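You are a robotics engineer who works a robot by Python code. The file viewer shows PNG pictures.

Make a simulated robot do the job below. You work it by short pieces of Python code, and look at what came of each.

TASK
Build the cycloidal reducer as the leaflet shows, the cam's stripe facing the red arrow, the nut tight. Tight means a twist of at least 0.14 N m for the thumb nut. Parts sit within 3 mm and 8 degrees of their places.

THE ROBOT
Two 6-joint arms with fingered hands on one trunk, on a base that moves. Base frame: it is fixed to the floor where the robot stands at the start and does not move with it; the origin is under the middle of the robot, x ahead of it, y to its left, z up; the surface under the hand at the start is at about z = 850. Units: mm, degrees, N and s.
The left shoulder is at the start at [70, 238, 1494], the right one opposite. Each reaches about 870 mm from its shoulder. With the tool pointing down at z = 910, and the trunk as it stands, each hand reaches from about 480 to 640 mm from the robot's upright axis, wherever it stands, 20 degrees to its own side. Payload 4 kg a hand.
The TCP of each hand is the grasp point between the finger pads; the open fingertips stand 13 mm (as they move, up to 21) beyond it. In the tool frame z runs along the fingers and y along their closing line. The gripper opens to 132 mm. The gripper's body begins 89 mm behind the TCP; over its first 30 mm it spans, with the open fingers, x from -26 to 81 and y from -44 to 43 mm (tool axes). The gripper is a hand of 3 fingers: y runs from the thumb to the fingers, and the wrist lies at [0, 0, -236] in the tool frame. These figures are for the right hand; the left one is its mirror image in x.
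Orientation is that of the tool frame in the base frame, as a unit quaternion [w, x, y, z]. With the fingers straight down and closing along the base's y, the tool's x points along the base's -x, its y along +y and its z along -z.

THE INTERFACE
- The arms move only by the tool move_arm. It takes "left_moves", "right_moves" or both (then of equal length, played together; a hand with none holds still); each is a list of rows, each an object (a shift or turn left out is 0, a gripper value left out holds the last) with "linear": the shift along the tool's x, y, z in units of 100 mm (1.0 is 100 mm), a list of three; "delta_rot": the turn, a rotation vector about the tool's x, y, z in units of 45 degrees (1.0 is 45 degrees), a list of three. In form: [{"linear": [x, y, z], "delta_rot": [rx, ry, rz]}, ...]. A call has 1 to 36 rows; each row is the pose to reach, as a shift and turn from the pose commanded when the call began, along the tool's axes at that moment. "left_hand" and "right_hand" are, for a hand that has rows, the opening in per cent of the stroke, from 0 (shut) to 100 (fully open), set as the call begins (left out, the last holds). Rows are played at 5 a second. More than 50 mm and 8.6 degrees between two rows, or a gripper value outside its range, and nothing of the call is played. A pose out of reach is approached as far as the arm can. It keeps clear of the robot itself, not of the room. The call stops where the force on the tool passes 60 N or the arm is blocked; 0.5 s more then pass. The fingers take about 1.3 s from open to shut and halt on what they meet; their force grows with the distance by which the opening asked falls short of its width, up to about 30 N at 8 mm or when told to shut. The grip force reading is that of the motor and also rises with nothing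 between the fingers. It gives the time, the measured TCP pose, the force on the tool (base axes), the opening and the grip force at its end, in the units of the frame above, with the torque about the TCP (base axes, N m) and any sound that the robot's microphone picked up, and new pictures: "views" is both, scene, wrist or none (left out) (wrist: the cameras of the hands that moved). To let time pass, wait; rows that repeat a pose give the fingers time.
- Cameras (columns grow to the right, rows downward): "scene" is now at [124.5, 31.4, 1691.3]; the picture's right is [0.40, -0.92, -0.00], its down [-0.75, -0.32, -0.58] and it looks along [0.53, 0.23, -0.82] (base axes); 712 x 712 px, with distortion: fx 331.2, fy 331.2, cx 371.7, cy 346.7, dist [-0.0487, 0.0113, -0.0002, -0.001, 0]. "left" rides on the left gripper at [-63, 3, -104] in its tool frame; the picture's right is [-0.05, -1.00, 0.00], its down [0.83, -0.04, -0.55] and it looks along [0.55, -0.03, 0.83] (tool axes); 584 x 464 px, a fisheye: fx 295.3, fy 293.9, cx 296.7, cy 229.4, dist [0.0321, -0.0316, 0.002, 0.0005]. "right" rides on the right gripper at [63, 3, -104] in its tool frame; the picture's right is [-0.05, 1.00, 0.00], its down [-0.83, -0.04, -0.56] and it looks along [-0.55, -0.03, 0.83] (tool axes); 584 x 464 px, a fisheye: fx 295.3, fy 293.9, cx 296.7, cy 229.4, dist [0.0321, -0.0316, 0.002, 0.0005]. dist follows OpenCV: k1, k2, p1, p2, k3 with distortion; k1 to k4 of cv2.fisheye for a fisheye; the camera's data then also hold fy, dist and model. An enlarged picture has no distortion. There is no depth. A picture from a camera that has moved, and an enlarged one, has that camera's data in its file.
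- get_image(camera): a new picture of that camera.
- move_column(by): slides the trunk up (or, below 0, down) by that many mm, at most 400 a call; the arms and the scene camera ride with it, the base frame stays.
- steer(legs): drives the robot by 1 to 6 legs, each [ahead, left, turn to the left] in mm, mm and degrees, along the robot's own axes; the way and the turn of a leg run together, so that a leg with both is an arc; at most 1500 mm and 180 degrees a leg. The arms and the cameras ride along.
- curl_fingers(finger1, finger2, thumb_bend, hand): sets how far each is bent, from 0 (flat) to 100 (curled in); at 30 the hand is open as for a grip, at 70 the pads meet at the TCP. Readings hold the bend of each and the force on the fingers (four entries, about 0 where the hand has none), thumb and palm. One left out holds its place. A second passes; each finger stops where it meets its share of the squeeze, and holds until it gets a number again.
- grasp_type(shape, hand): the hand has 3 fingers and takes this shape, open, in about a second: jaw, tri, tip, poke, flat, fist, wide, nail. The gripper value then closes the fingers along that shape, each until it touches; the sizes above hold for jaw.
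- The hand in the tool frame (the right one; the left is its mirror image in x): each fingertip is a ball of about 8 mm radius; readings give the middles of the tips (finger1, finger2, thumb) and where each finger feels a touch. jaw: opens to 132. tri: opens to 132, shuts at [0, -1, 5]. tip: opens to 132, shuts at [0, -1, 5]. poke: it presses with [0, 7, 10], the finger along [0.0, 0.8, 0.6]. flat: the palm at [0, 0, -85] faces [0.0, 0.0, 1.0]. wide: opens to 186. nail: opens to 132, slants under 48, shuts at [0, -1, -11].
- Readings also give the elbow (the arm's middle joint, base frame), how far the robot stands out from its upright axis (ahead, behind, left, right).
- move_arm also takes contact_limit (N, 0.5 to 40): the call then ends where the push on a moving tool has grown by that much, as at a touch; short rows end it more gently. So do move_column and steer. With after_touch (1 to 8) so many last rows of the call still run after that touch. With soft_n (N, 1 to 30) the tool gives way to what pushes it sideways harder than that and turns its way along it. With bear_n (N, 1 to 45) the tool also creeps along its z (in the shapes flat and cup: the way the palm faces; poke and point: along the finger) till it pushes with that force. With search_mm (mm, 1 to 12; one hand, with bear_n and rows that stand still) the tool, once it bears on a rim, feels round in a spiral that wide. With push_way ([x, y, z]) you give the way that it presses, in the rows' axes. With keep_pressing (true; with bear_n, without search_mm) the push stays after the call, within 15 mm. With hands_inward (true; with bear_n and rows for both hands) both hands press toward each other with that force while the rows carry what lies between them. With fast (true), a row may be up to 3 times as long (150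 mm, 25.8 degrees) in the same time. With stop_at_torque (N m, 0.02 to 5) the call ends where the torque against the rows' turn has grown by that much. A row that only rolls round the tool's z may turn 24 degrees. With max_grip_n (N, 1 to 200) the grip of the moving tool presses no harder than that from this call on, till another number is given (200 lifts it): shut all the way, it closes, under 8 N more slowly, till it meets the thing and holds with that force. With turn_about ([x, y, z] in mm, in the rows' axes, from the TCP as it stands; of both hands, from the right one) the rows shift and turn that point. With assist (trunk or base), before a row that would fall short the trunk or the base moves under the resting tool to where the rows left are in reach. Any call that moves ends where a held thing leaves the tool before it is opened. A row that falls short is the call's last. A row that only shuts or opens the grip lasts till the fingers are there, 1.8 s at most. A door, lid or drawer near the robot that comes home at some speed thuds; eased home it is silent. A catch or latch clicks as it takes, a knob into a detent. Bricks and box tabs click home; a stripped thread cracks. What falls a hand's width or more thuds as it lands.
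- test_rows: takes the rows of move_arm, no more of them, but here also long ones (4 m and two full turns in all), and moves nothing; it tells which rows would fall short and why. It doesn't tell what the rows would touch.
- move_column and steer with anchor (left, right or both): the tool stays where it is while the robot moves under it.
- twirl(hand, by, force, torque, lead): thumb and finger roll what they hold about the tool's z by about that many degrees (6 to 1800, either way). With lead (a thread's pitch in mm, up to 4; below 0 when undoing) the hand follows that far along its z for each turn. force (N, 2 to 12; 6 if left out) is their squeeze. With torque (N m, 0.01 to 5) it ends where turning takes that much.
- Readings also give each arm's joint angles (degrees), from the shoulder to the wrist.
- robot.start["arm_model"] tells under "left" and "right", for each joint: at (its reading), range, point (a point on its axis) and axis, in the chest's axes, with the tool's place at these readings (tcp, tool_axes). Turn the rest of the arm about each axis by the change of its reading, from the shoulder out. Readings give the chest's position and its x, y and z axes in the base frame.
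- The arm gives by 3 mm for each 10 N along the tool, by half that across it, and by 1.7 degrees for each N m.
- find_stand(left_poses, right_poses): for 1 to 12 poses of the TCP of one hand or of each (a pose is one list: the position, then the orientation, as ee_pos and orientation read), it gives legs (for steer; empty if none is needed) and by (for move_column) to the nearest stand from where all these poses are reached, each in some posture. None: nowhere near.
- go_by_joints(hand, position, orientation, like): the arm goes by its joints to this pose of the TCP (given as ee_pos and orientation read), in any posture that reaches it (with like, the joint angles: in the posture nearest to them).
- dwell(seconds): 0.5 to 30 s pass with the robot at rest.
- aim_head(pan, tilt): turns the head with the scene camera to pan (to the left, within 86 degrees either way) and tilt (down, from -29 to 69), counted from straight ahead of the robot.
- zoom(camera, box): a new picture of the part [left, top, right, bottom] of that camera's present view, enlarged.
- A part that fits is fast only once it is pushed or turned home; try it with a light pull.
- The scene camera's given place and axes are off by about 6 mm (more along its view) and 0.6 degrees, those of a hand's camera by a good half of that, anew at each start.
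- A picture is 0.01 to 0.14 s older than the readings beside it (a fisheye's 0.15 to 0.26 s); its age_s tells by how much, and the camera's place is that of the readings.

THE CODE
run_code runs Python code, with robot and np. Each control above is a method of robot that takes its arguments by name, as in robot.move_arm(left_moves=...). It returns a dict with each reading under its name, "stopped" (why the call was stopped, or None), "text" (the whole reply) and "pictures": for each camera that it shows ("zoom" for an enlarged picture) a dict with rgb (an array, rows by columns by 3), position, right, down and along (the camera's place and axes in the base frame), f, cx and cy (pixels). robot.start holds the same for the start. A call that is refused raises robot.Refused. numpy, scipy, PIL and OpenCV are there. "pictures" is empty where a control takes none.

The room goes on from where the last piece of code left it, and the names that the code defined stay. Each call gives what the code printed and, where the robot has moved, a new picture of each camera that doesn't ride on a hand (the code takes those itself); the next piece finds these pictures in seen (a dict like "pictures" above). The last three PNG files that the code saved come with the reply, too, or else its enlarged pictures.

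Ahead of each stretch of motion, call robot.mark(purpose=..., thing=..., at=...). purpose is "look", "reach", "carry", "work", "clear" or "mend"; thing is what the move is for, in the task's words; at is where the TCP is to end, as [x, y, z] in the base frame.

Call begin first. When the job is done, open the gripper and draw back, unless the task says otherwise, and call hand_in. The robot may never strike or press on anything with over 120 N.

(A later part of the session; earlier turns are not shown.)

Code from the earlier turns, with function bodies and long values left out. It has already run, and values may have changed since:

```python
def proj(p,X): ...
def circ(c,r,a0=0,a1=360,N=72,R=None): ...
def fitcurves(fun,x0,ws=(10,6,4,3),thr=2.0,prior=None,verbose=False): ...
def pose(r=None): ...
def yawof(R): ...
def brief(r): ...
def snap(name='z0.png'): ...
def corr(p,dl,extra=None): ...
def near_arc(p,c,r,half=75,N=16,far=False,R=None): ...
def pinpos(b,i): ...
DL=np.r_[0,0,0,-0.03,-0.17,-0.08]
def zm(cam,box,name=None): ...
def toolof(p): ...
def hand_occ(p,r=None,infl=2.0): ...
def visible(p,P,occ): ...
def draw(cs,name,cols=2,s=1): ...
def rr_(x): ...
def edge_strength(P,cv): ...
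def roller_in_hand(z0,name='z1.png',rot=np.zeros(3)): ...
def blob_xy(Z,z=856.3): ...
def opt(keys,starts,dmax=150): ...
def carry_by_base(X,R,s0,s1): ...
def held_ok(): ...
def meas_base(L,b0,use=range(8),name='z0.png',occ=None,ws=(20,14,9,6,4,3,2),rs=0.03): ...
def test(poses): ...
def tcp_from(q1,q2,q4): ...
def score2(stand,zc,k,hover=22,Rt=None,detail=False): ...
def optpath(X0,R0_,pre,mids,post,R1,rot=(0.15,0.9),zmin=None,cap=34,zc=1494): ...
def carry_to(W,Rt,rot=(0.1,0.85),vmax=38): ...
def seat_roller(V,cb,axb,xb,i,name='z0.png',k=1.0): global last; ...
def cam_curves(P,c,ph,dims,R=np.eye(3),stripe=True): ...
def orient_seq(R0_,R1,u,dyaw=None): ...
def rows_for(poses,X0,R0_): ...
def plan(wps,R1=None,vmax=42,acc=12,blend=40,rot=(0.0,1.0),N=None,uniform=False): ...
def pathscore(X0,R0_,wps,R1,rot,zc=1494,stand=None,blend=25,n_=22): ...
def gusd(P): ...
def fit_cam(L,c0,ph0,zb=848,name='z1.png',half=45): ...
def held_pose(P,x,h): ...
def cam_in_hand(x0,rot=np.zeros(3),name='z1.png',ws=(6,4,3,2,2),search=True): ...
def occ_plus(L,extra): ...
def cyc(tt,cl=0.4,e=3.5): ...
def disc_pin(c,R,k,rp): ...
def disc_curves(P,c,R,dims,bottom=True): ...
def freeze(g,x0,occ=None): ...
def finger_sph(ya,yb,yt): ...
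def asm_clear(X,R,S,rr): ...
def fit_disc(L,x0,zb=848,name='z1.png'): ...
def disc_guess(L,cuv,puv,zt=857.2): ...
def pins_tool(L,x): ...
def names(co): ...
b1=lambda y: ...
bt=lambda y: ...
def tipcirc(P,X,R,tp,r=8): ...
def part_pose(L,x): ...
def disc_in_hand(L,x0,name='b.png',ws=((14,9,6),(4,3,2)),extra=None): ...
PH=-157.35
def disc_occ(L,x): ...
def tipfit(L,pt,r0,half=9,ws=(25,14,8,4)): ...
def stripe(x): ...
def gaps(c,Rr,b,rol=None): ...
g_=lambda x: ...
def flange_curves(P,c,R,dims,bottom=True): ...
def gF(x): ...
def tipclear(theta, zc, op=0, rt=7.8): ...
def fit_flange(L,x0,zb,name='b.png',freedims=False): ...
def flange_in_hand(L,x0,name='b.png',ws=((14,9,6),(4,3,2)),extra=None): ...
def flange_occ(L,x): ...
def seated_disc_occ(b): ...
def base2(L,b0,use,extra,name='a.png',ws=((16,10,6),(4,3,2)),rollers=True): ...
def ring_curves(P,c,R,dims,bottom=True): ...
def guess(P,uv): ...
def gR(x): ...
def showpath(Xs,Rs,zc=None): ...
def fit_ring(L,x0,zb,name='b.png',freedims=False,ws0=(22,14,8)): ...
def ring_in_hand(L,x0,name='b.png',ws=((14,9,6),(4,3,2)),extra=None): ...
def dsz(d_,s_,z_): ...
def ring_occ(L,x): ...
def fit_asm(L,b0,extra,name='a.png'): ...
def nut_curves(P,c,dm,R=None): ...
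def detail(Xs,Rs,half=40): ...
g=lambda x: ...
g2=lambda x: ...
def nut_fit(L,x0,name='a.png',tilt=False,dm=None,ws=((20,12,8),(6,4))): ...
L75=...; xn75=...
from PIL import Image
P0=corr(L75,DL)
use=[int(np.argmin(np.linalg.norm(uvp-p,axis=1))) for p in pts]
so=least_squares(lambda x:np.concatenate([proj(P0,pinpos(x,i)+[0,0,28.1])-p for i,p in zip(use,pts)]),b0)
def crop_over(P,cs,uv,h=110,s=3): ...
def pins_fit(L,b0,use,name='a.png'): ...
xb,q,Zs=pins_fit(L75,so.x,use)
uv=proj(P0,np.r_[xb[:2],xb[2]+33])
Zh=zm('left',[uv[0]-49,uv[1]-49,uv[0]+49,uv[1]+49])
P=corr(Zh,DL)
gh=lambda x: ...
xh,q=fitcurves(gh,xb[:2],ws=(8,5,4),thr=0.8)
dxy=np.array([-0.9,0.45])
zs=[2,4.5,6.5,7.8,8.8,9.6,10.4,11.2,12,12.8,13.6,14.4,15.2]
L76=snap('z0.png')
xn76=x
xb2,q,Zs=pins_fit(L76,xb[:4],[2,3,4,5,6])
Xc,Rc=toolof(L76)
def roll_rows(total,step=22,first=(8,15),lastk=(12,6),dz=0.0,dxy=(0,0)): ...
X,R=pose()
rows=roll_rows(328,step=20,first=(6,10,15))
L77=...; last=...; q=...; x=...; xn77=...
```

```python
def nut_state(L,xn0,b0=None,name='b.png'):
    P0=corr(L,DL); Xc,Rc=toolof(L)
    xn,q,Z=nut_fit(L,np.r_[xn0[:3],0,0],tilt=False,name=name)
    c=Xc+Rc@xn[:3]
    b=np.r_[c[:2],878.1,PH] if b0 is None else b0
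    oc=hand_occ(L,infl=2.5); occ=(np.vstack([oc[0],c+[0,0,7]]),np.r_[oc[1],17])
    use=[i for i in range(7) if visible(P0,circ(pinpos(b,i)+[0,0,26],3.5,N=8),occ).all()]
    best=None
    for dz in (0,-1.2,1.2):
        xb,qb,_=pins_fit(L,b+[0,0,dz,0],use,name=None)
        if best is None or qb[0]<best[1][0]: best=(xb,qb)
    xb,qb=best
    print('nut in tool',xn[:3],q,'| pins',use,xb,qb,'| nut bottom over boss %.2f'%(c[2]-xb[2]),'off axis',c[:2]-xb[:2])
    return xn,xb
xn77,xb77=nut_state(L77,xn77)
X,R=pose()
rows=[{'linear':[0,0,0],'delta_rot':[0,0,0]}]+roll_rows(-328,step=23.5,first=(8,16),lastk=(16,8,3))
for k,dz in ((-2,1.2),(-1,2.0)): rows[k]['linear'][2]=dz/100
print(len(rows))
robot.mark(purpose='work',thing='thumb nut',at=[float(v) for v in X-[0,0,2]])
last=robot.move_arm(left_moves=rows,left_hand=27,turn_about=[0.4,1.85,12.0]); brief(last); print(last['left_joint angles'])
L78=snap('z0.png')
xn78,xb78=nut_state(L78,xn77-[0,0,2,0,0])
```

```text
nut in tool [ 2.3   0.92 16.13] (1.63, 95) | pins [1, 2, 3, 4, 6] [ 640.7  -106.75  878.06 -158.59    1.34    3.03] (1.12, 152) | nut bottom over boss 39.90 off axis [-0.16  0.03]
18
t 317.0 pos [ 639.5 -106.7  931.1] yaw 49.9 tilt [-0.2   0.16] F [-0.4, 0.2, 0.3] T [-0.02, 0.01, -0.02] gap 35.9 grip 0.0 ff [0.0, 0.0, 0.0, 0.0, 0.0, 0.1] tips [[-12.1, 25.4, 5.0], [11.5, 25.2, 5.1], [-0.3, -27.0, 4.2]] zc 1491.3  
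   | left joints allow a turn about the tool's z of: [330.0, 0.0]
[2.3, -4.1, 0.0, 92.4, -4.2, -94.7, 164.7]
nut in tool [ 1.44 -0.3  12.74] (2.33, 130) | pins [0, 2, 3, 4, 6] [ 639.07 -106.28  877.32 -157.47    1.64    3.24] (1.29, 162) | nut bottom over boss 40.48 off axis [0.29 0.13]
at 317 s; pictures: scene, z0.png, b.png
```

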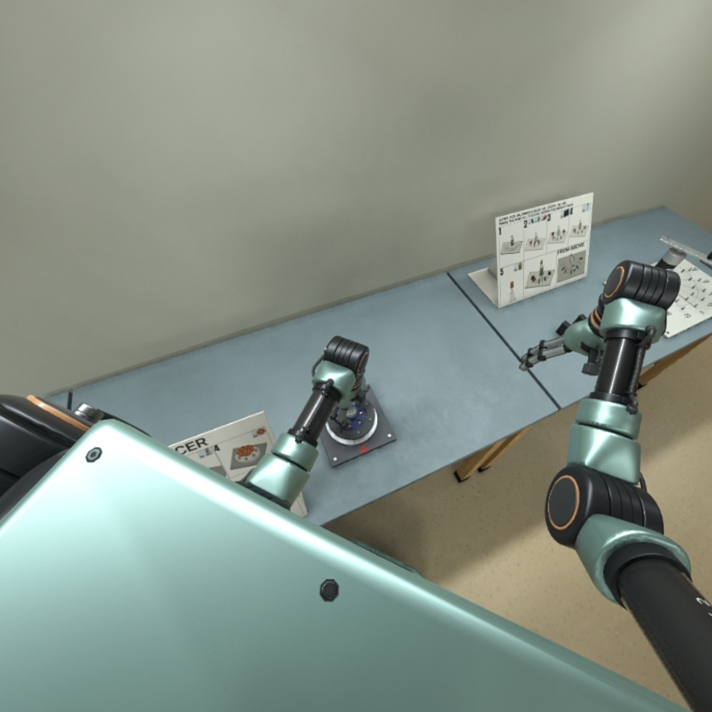

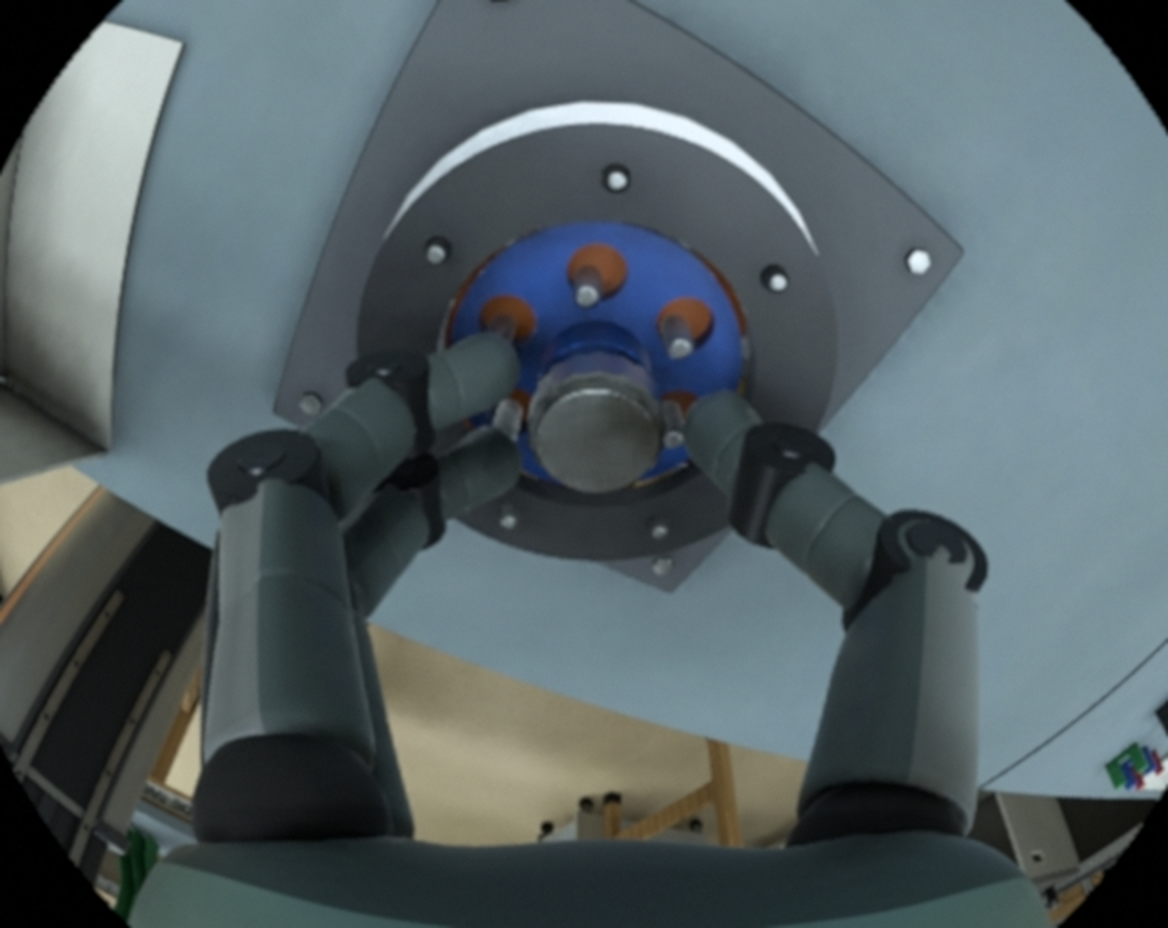

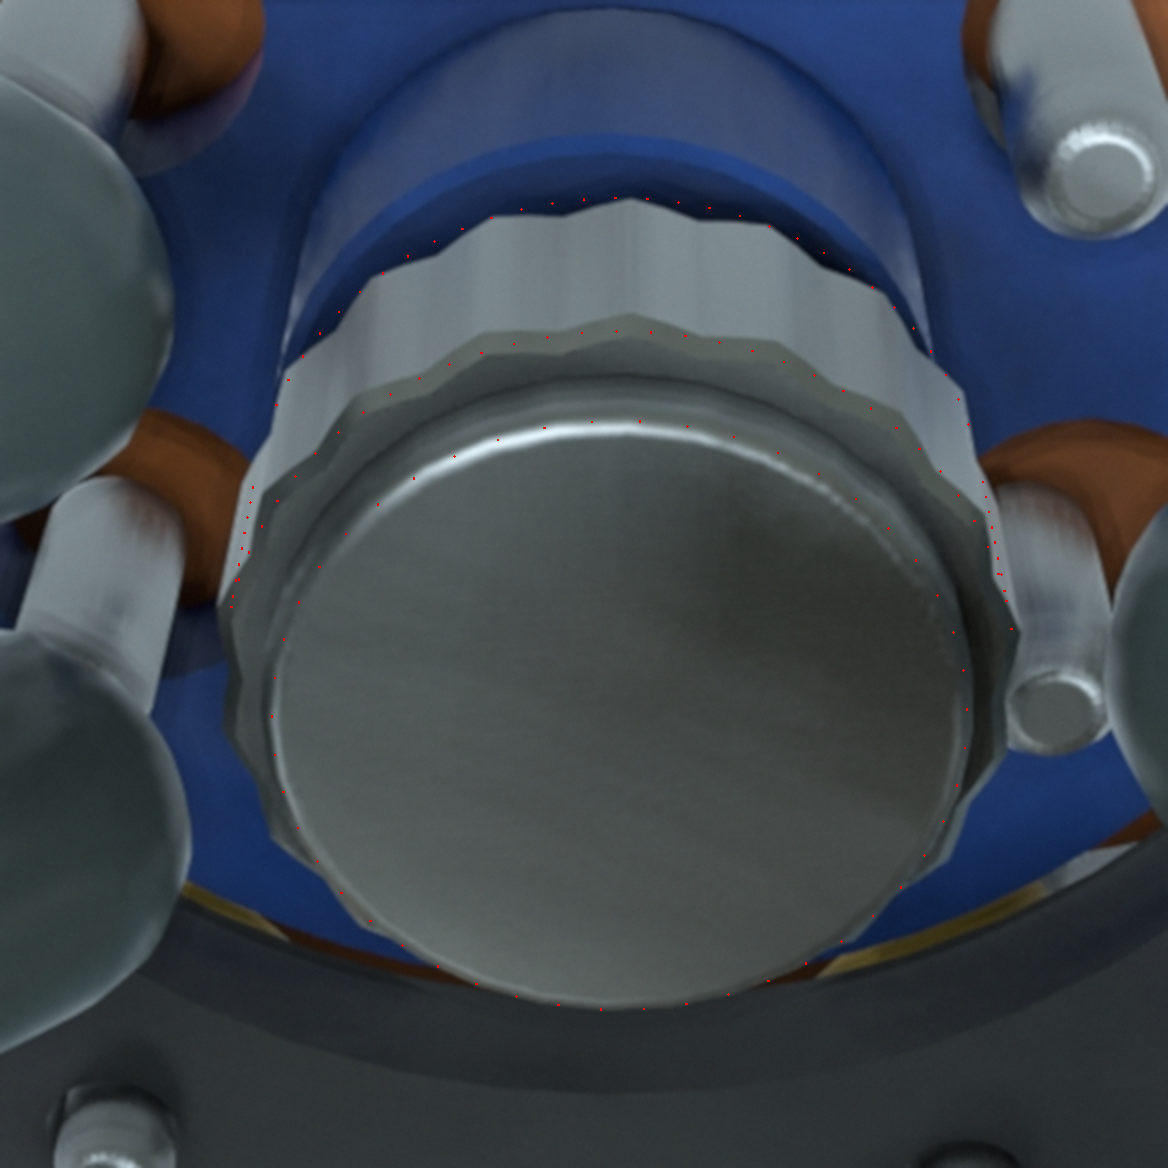

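```python
ZERO={'linear':[0,0,0],'delta_rot':[0,0,0]}
def fwd(ta,total=328,grip=10,tq=0.08):
    global last
    X,R=pose(); robot.mark(purpose='work',thing='thumb nut',at=[float(v) for v in X-[0,0,1.1]])
    try:
        last=robot.move_arm(left_moves=[ZERO]+roll_rows(total,step=22,first=(7,14),dz=1.25*total/360),left_hand=0,max_grip_n=grip,turn_about=ta,stop_at_torque=tq); print('with lead')
    except robot.Refused as e:
        print('refused',e)
        last=robot.move_arm(left_moves=[ZERO]+roll_rows(total,step=22,first=(7,14)),left_hand=0,max_grip_n=grip,turn_about=ta,bear_n=1.5,stop_at_torque=tq)
    brief(last); print(last['left_joint angles'])
def back(ta,total=328,dz=0.0):
    global last
    X,R=pose(); rows=[ZERO]+roll_rows(-total,step=23.5,first=(8,16),lastk=(16,8,3))
    for k,f in ((-2,.6),(-1,1)): rows[k]['linear'][2]=dz*f/100
    robot.mark(purpose='work',thing='thumb nut',at=[float(v) for v in X-[0,0,dz]])
    last=robot.move_arm(left_moves=rows,left_hand=27,turn_about=ta); brief(last); print(last['left_joint angles'])
TA=[-0.2,1.2,8.0]
fwd(TA)
L79=snap('z0.png'); xn79,xb79=nut_state(L79,xn78)
```

```text
with lead
t 322.1 pos [ 640.  -105.1  929.2] yaw 82.0 tilt [-0.24  0.1 ] F [-0.9, -2.2, -0.3] T [0.0, 0.0, 0.02] gap 23.5 grip 10.2 ff [3.3, 4.3, 0.0, 0.0, 6.8, 0.1] tips [[-12.7, 18.4, 5.0], [12.1, 18.6, 5.5], [0.9, -19.7, 3.6]] zc 1491.3  
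   | left_touch: [[-8.3, 12.9, 5.2], [7.8, 13.9, 5.0], [-0.3, -14.0, 4.3]]
   | left joints allow a turn about the tool's z of: [0.0, -330.0]
[2.3, -3.9, 0.0, 92.2, -3.9, -94.5, -163.3]
nut in tool [ 2.38  0.45 13.35] (1.71, 114) | pins [2, 3, 4, 6] [ 639.45 -106.68  877.29 -158.12    1.54    3.36] (1.2, 130) | nut bottom over boss 37.87 off axis [-0.19 -0.37]
at 322 s; pictures: scene, z0.png, b.png
```

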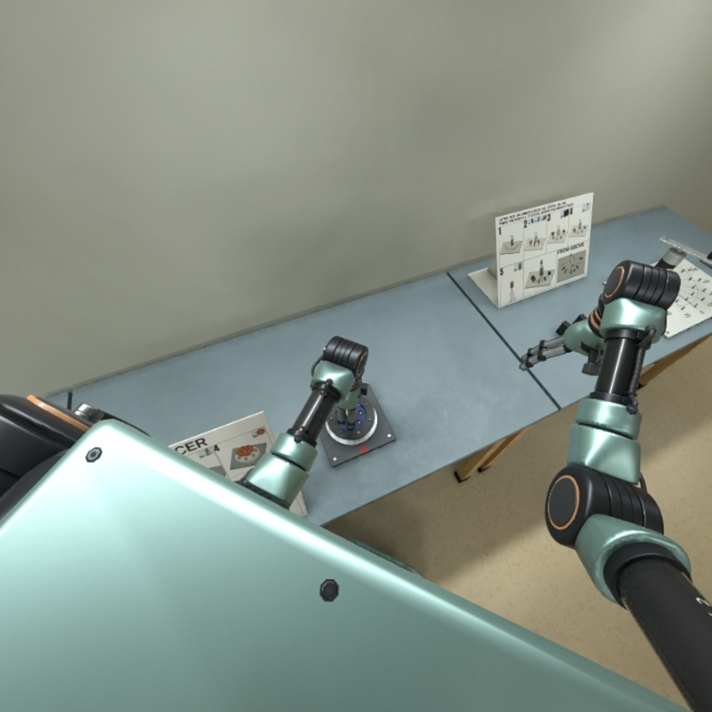

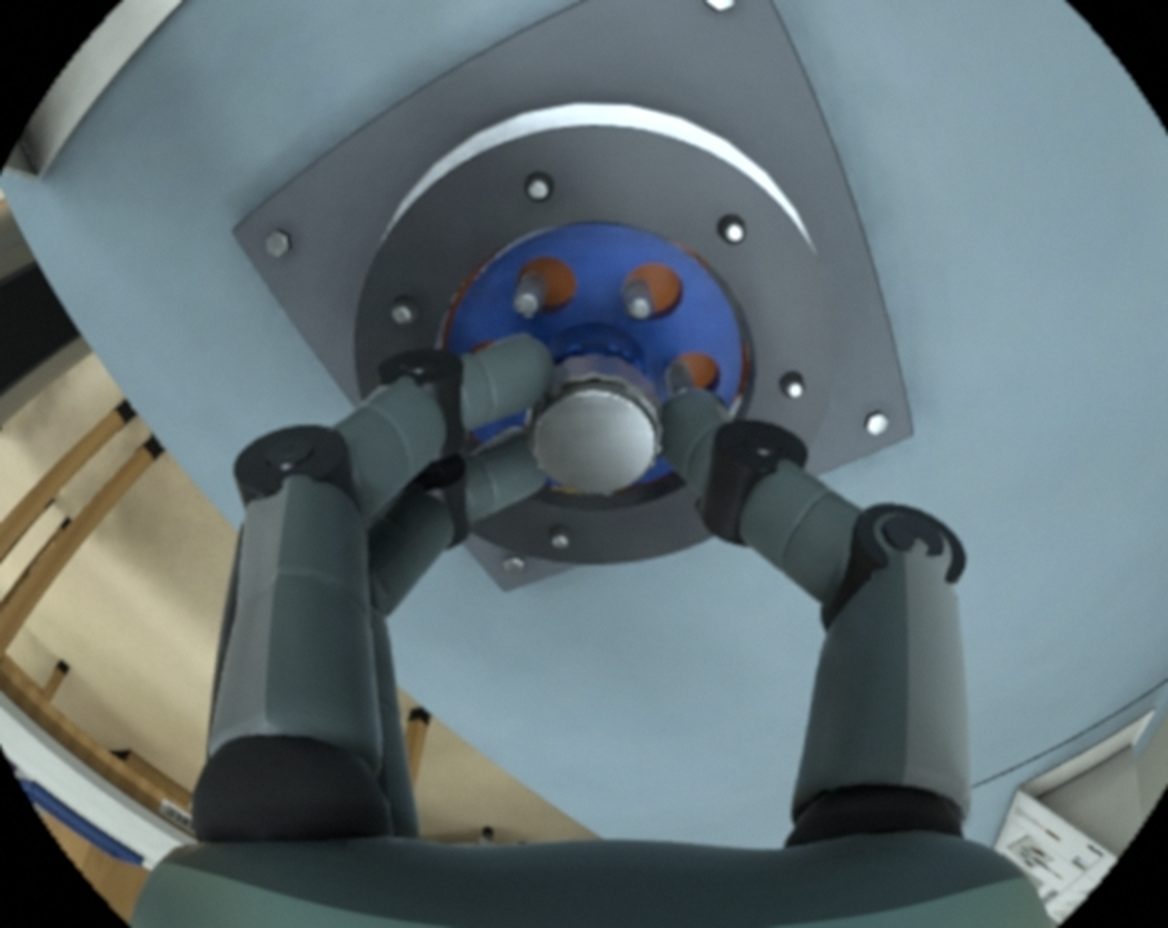

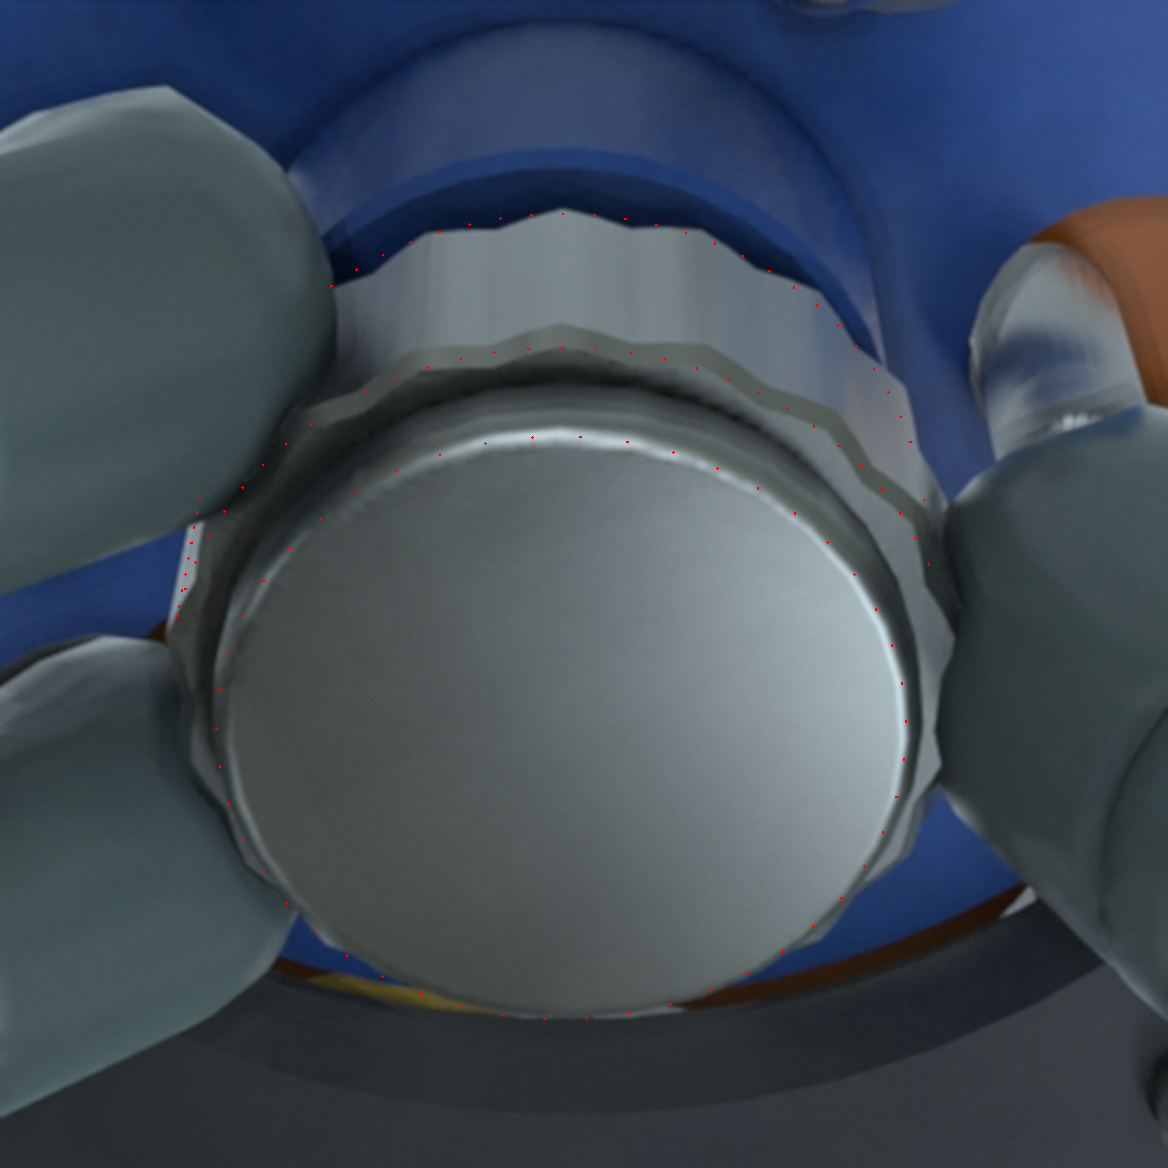

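```python
back(TA)
L80=snap(None); xn80,xb80=nut_state(L80,xn79,name='a.png')
fwd(TA)
L81=snap('z0.png'); xn81,xb81=nut_state(L81,xn79)
```

```text
t 326.9 pos [ 639.6 -105.3  929.7] yaw 50.2 tilt [0.01 0.26] F [-0.3, -0.7, -0.5] T [0.0, 0.02, 0.04] gap 34.4 grip 0.1 ff [0.0, 0.0, 0.0, 0.0, 0.0, 0.1] tips [[-12.1, 24.9, 6.1], [11.4, 26.6, 4.5], [0.3, -26.3, 3.1]] zc 1491.3  
   | left joints allow a turn about the tool's z of: [330.0, 0.0]
[2.2, -4.2, 0.0, 92.3, -4.5, -94.5, 164.8]
nut in tool [ 2.36 -0.97 13.22] (2.01, 130) | pins [0, 2, 3, 4, 6] [ 639.73 -107.53  877.15 -156.79    0.28    2.83] (1.46, 156) | nut bottom over boss 38.61 off axis [0.15 0.29]
with lead
t 331.9 pos [ 640.4 -105.4  929.3] yaw 81.9 tilt [-0.06  0.25] F [0.2, 0.6, 0.5] T [0.01, 0.02, 0.01] gap 21.4 grip 10.4 ff [5.1, 5.6, 0.0, 0.1, 9.6, 0.0] tips [[-11.4, 18.2, 5.3], [11.9, 19.2, 5.2], [0.4, -19.1, 5.0]] zc 1491.3  
   | left_touch: [[-7.5, 13.6, 5.3], [9.3, 14.1, 5.1], [1.5, -12.6, 4.4]]
   | left joints allow a turn about the tool's z of: [0.0, -330.0]
[2.3, -4.0, 0.0, 92.0, -4.2, -94.2, -163.4]
nut in tool [ 2.62  0.85 13.03] (1.53, 108) | pins [1, 2, 3, 4, 6] [ 639.93 -105.99  877.91 -158.53    1.55    3.35] (1.3, 162) | nut bottom over boss 37.08 off axis [-0.26 -0.07]
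at 332 s; pictures: scene, a.png, z0.png, b.png
```

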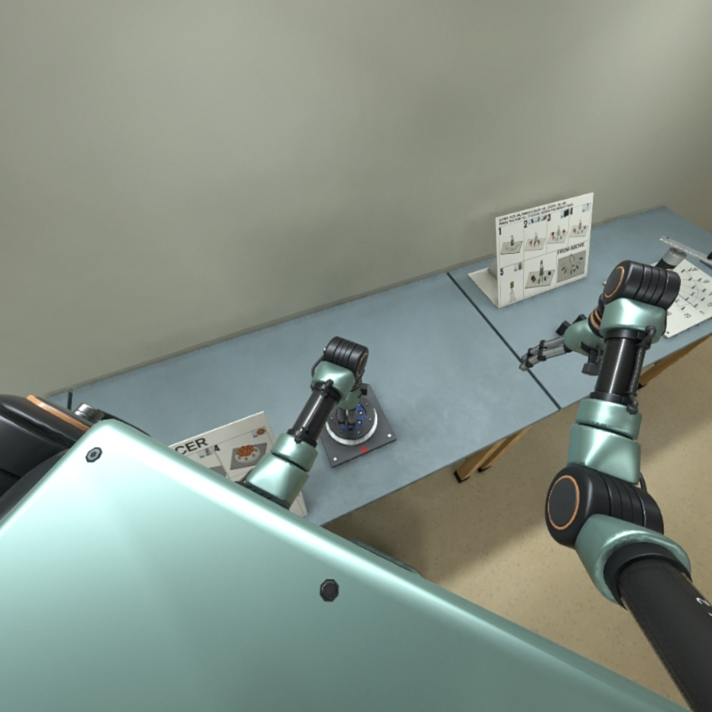

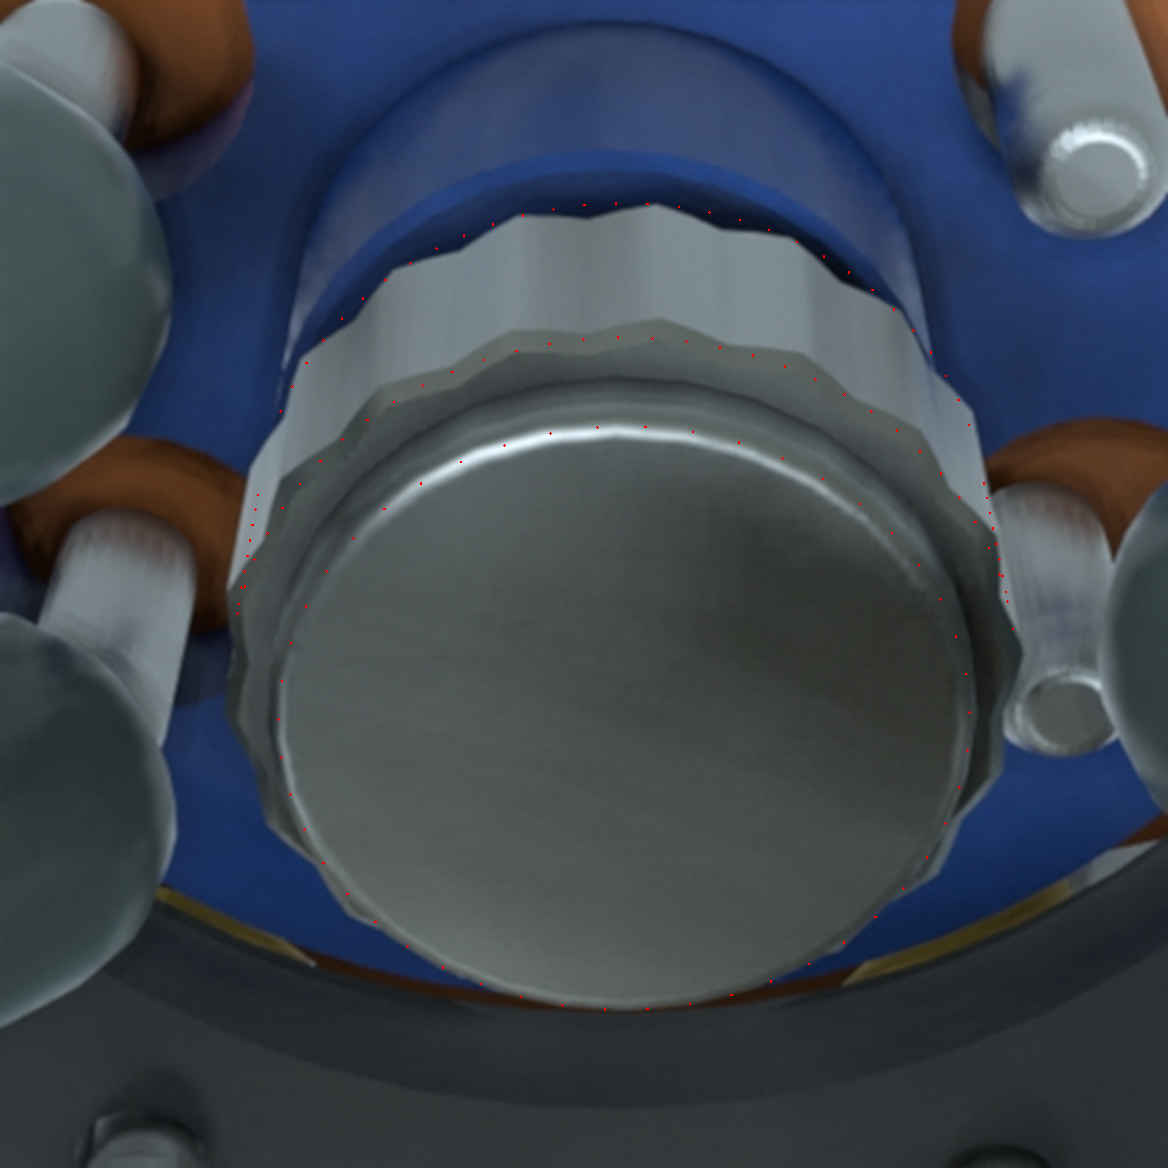

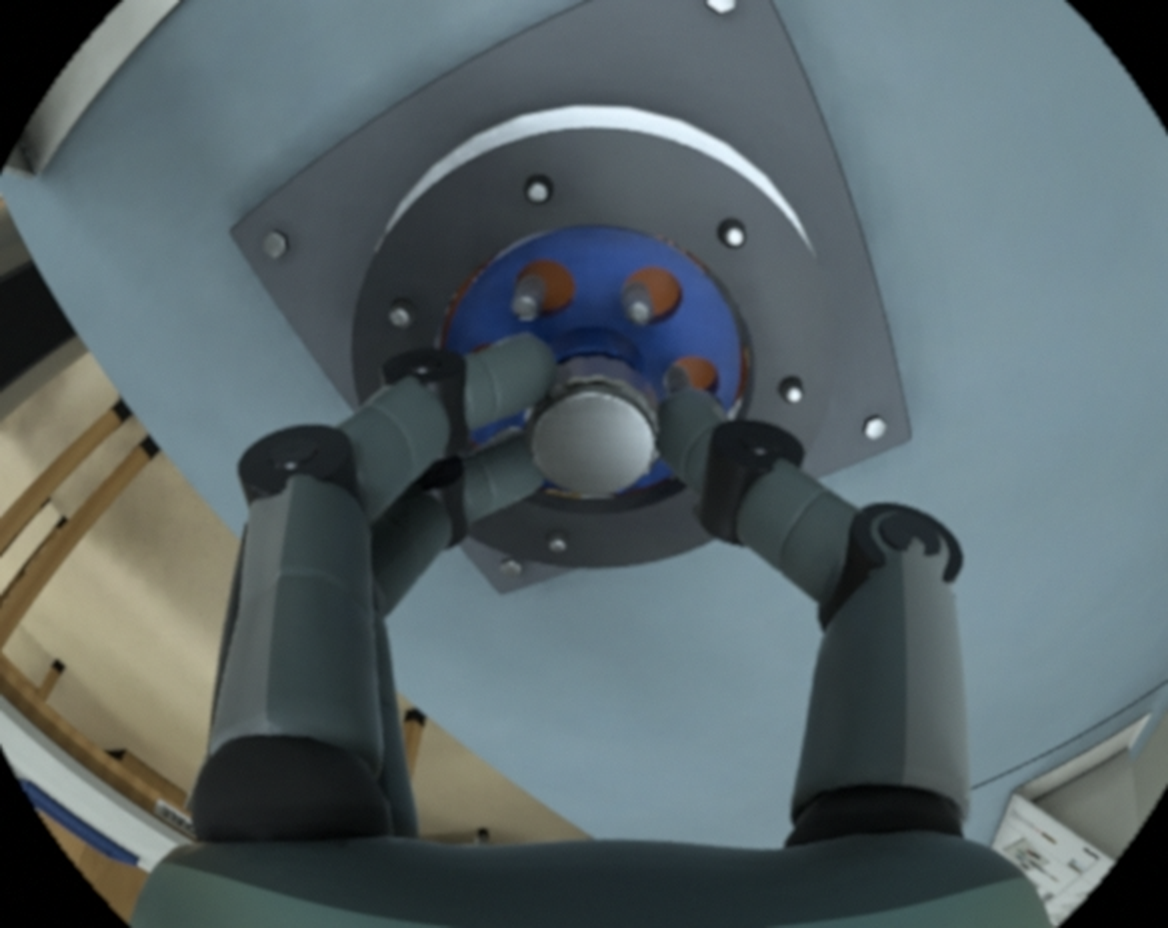

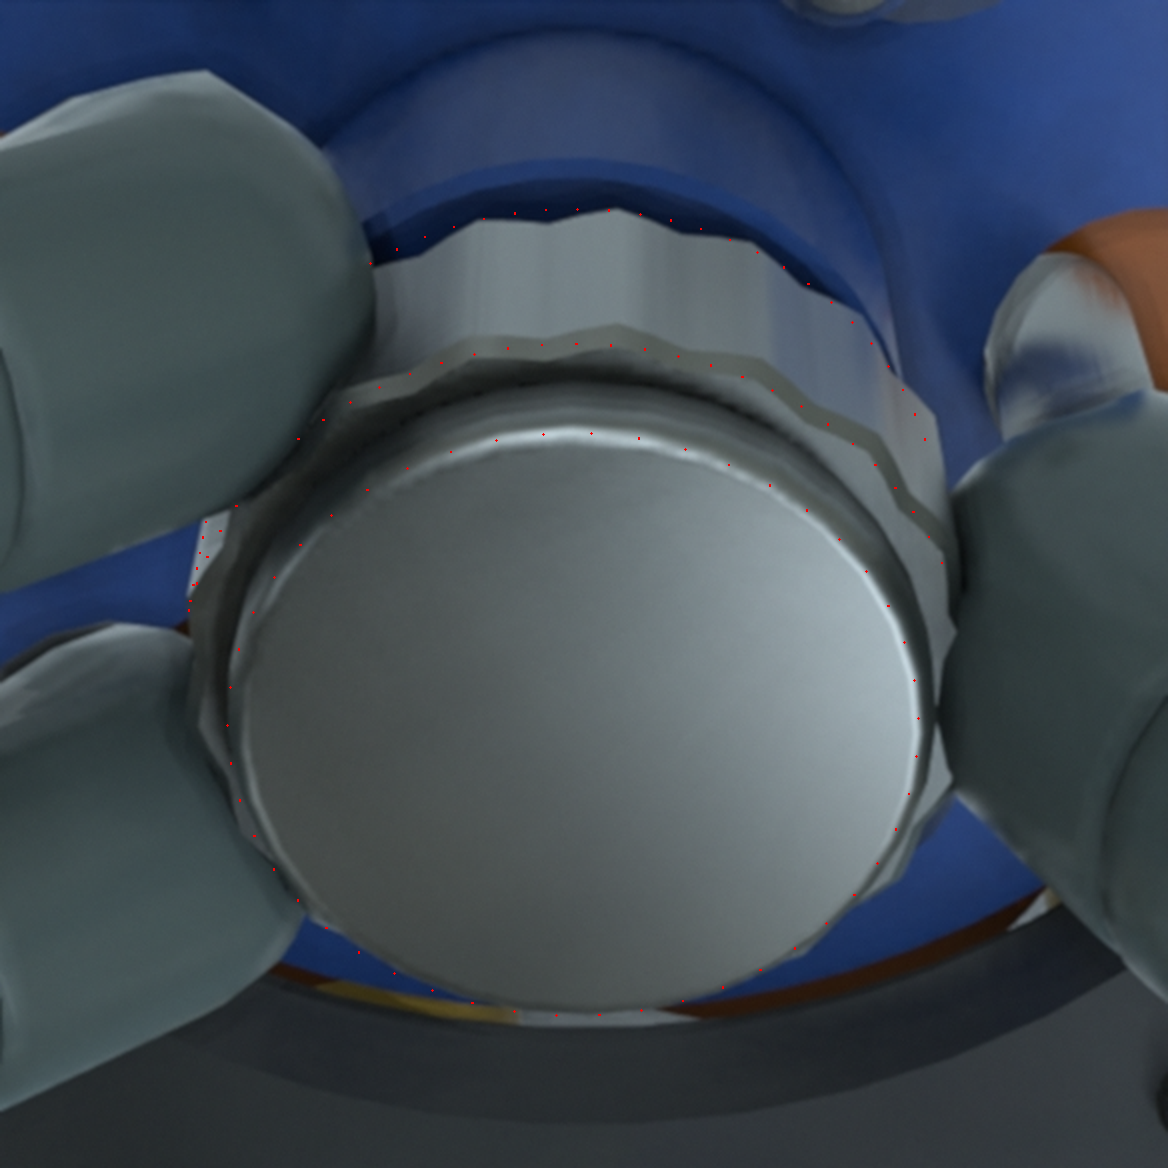

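```python
back(TA)
X,R=pose(); robot.mark(purpose='work',thing='thumb nut',at=[float(v) for v in X-[0,0,1.1]])
last=robot.move_arm(left_moves=[ZERO]+roll_rows(328,step=14,first=(7,),lastk=(7,),dz=1.14),left_hand=0,max_grip_n=10,turn_about=TA,stop_at_torque=0.07); brief(last); print(last['left_joint angles'])
L82=snap('z0.png'); xn82,xb82=nut_state(L82,xn81)
```

```text
t 336.7 pos [ 640.  -105.3  928.6] yaw 50.1 tilt [-0.2   0.16] F [0.2, -0.1, 0.2] T [0.0, 0.0, 0.0] gap 34.9 grip 0.0 ff [0.0, 0.1, 0.0, 0.0, 0.1, 0.1] tips [[-12.2, 25.5, 5.9], [11.9, 26.0, 4.8], [0.2, -26.6, 4.5]] zc 1491.3  
   | left joints allow a turn about the tool's z of: [330.0, 0.0]
[2.3, -4.0, 0.0, 91.9, -4.1, -94.3, 164.7]
t 340.1 pos [ 637.  -106.1  927. ] yaw -51.8 tilt [-0.1   0.05] F [-1.4, 2.3, 1.1] T [0.03, -0.02, -0.11] gap 20.5 grip 10.1 ff [7.5, 3.6, 0.1, 0.0, 10.8, 0.0] tips [[-12.0, 18.9, 4.9], [11.8, 18.6, 5.0], [-0.5, -20.1, 3.5]] zc 1490.3 STOP stopped in row 11 (left hand): the torque grew by the amount asked; the commanded pose is now the measured one
   | left_touch: [[-8.2, 14.1, 5.0], [8.4, 12.4, 5.1], [-1.2, -13.9, 4.5]]
   | left joints allow a turn about the tool's z of: [230.0, -110.0]
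   | stopped in row 11 (left hand): the torque grew by the amount asked; the commanded pose is now the measured one
[1.7, -4.3, 0.0, 92.4, -4.4, -94.1, 62.9]
nut in tool [ 5.2   0.63 18.3 ] (2.42, 95) | pins [1, 4, 5, 6] [ 634.17  -98.24  875.37 -156.51    1.15    4.49] (1.07, 42) | nut bottom over boss 34.61 off axis [-0.47 -1.37]
at 340 s; pictures: scene, z0.png, b.png
```

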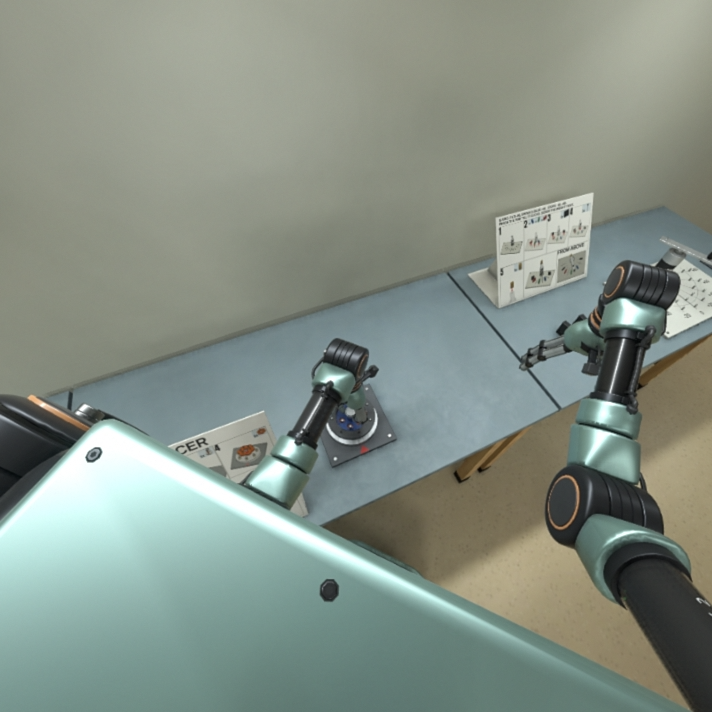

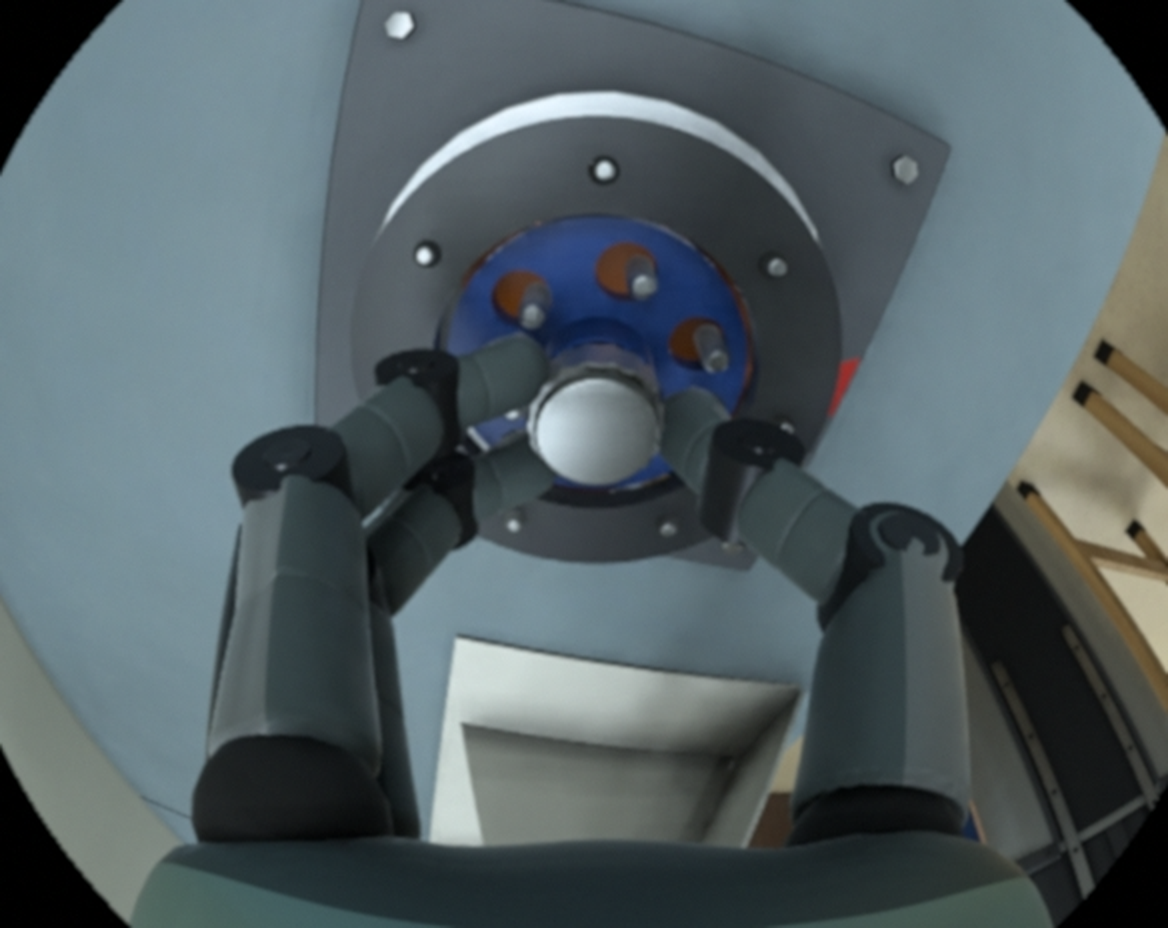

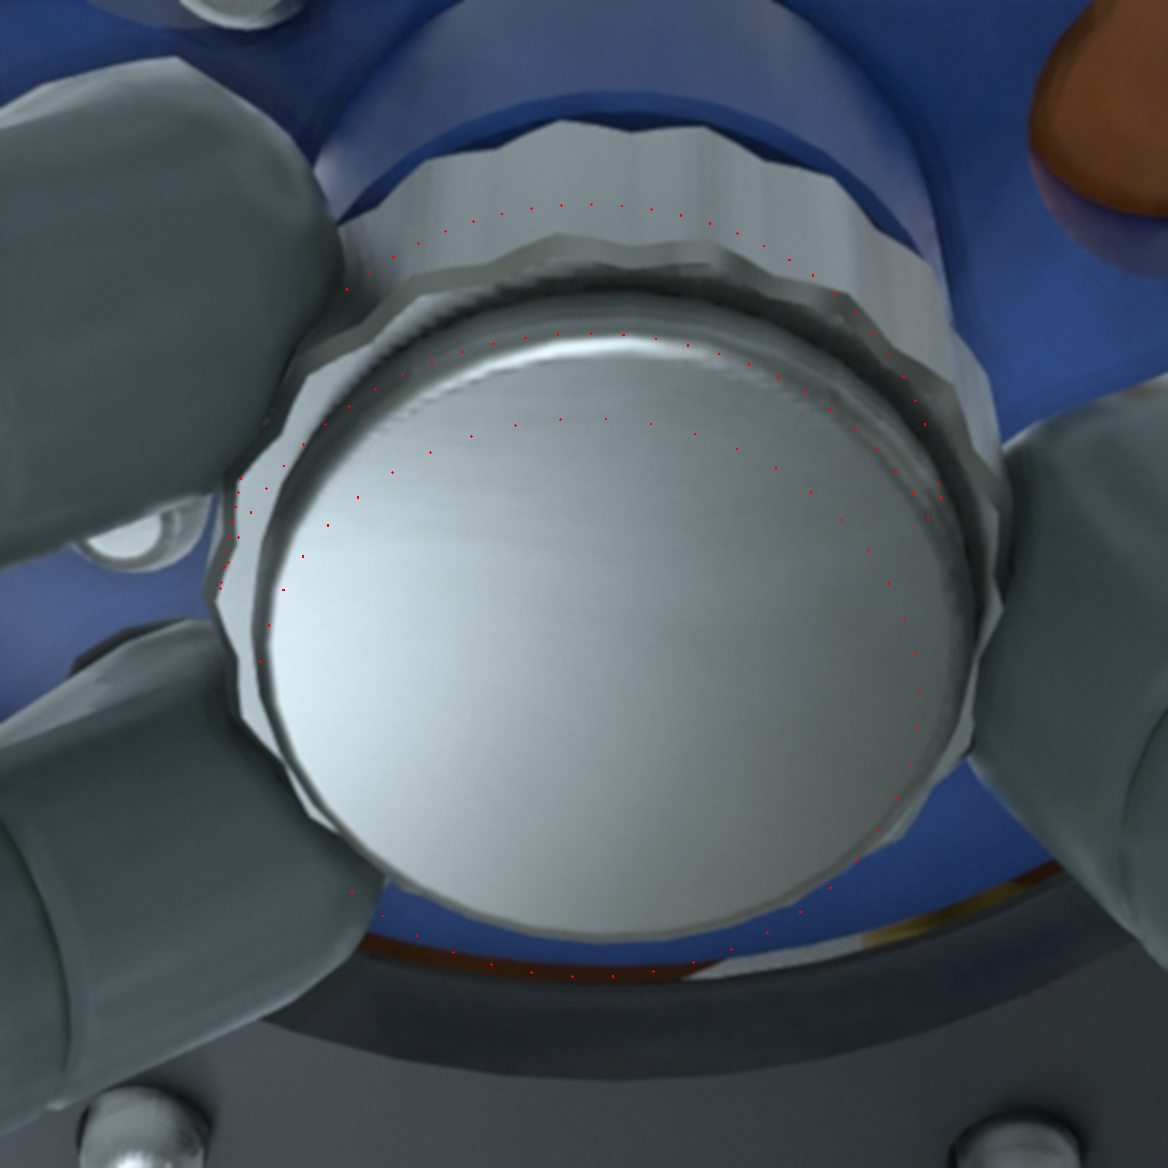

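```python
L82=snap(None); xn82,xb82=nut_state(L82,np.array([-0.5,-0.5,12.5,0,0]))
Xc,Rc=toolof(L82); print(Xc,yawof(Rc))
```

```text
nut in tool [-0.9  -0.34 12.51] (1.37, 110) | pins [1, 4, 5, 6] [ 636.56 -104.6   878.3  -156.8     1.37    3.53] (1.29, 70) | nut bottom over boss 37.46 off axis [ 0.16 -0.42]
[ 636.45 -104.13  928.27] -51.671986137442815
at 340 s; pictures: b.png
```

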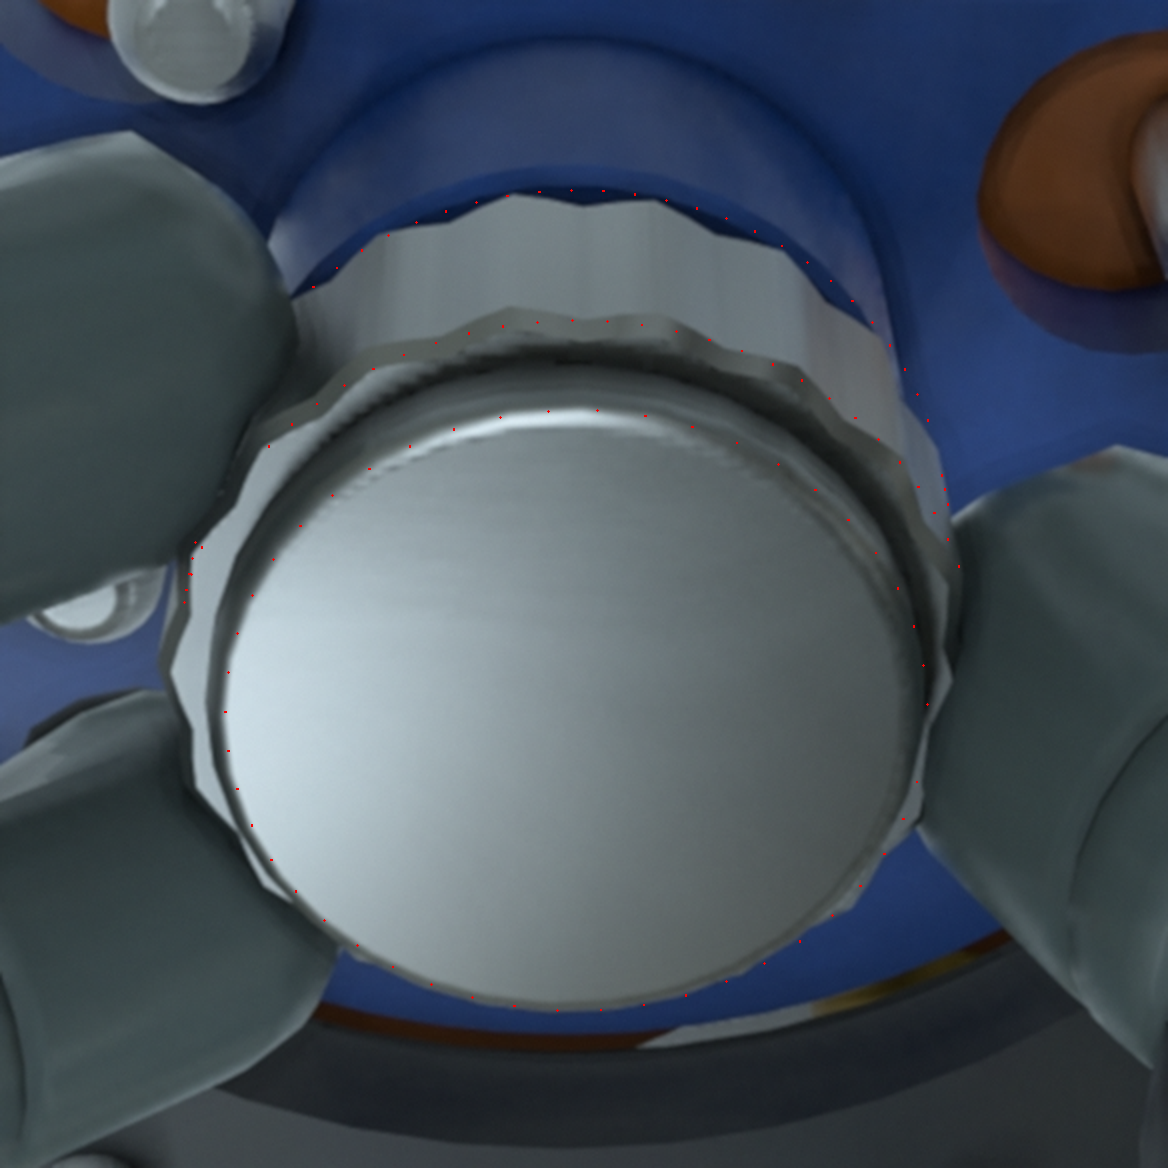

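```python
X,R=pose(); robot.mark(purpose='work',thing='thumb nut',at=[float(v) for v in X])
rows=[{'linear':[0,0,0],'delta_rot':[0,0,float(a/45)]} for a in np.arange(2,20.1,2)]
last=robot.move_arm(left_moves=rows,left_hand=0,max_grip_n=20,turn_about=[-2.0,1.0,8.0],stop_at_torque=0.28); brief(last); print(last['left_joint angles'])
L83=snap('z0.png'); xn83,xb83=nut_state(L83,xn82)
```

```text
t 344.1 pos [ 637.9 -103.8  928.5] yaw -71.6 tilt [-0.2  -0.28] F [-4.2, 0.1, 0.3] T [0.0, 0.02, 0.23] gap 20.9 grip 20.1 ff [11.6, 9.7, 0.1, 0.0, 20.4, 0.0] tips [[-12.0, 18.9, 4.9], [11.5, 15.7, 4.1], [0.0, -18.8, 3.7]] zc 1490.3  
   | left_touch: [[-9.1, 13.7, 5.1], [8.0, 12.0, 4.1], [-0.1, -13.2, 4.2]]
   | left joints allow a turn about the tool's z of: [210.0, -130.0]
[1.6, -3.9, 0.0, 92.5, -3.7, -94.0, 43.1]
nut in tool [ 0.39 -0.02 14.2 ] (1.7, 98) | pins [0, 2, 4, 5, 6] [ 636.87 -103.79  875.49 -157.96    1.39    3.21] (1.08, 162) | nut bottom over boss 35.92 off axis [-0.29  0.42]
at 344 s; pictures: scene, z0.png, b.png
```

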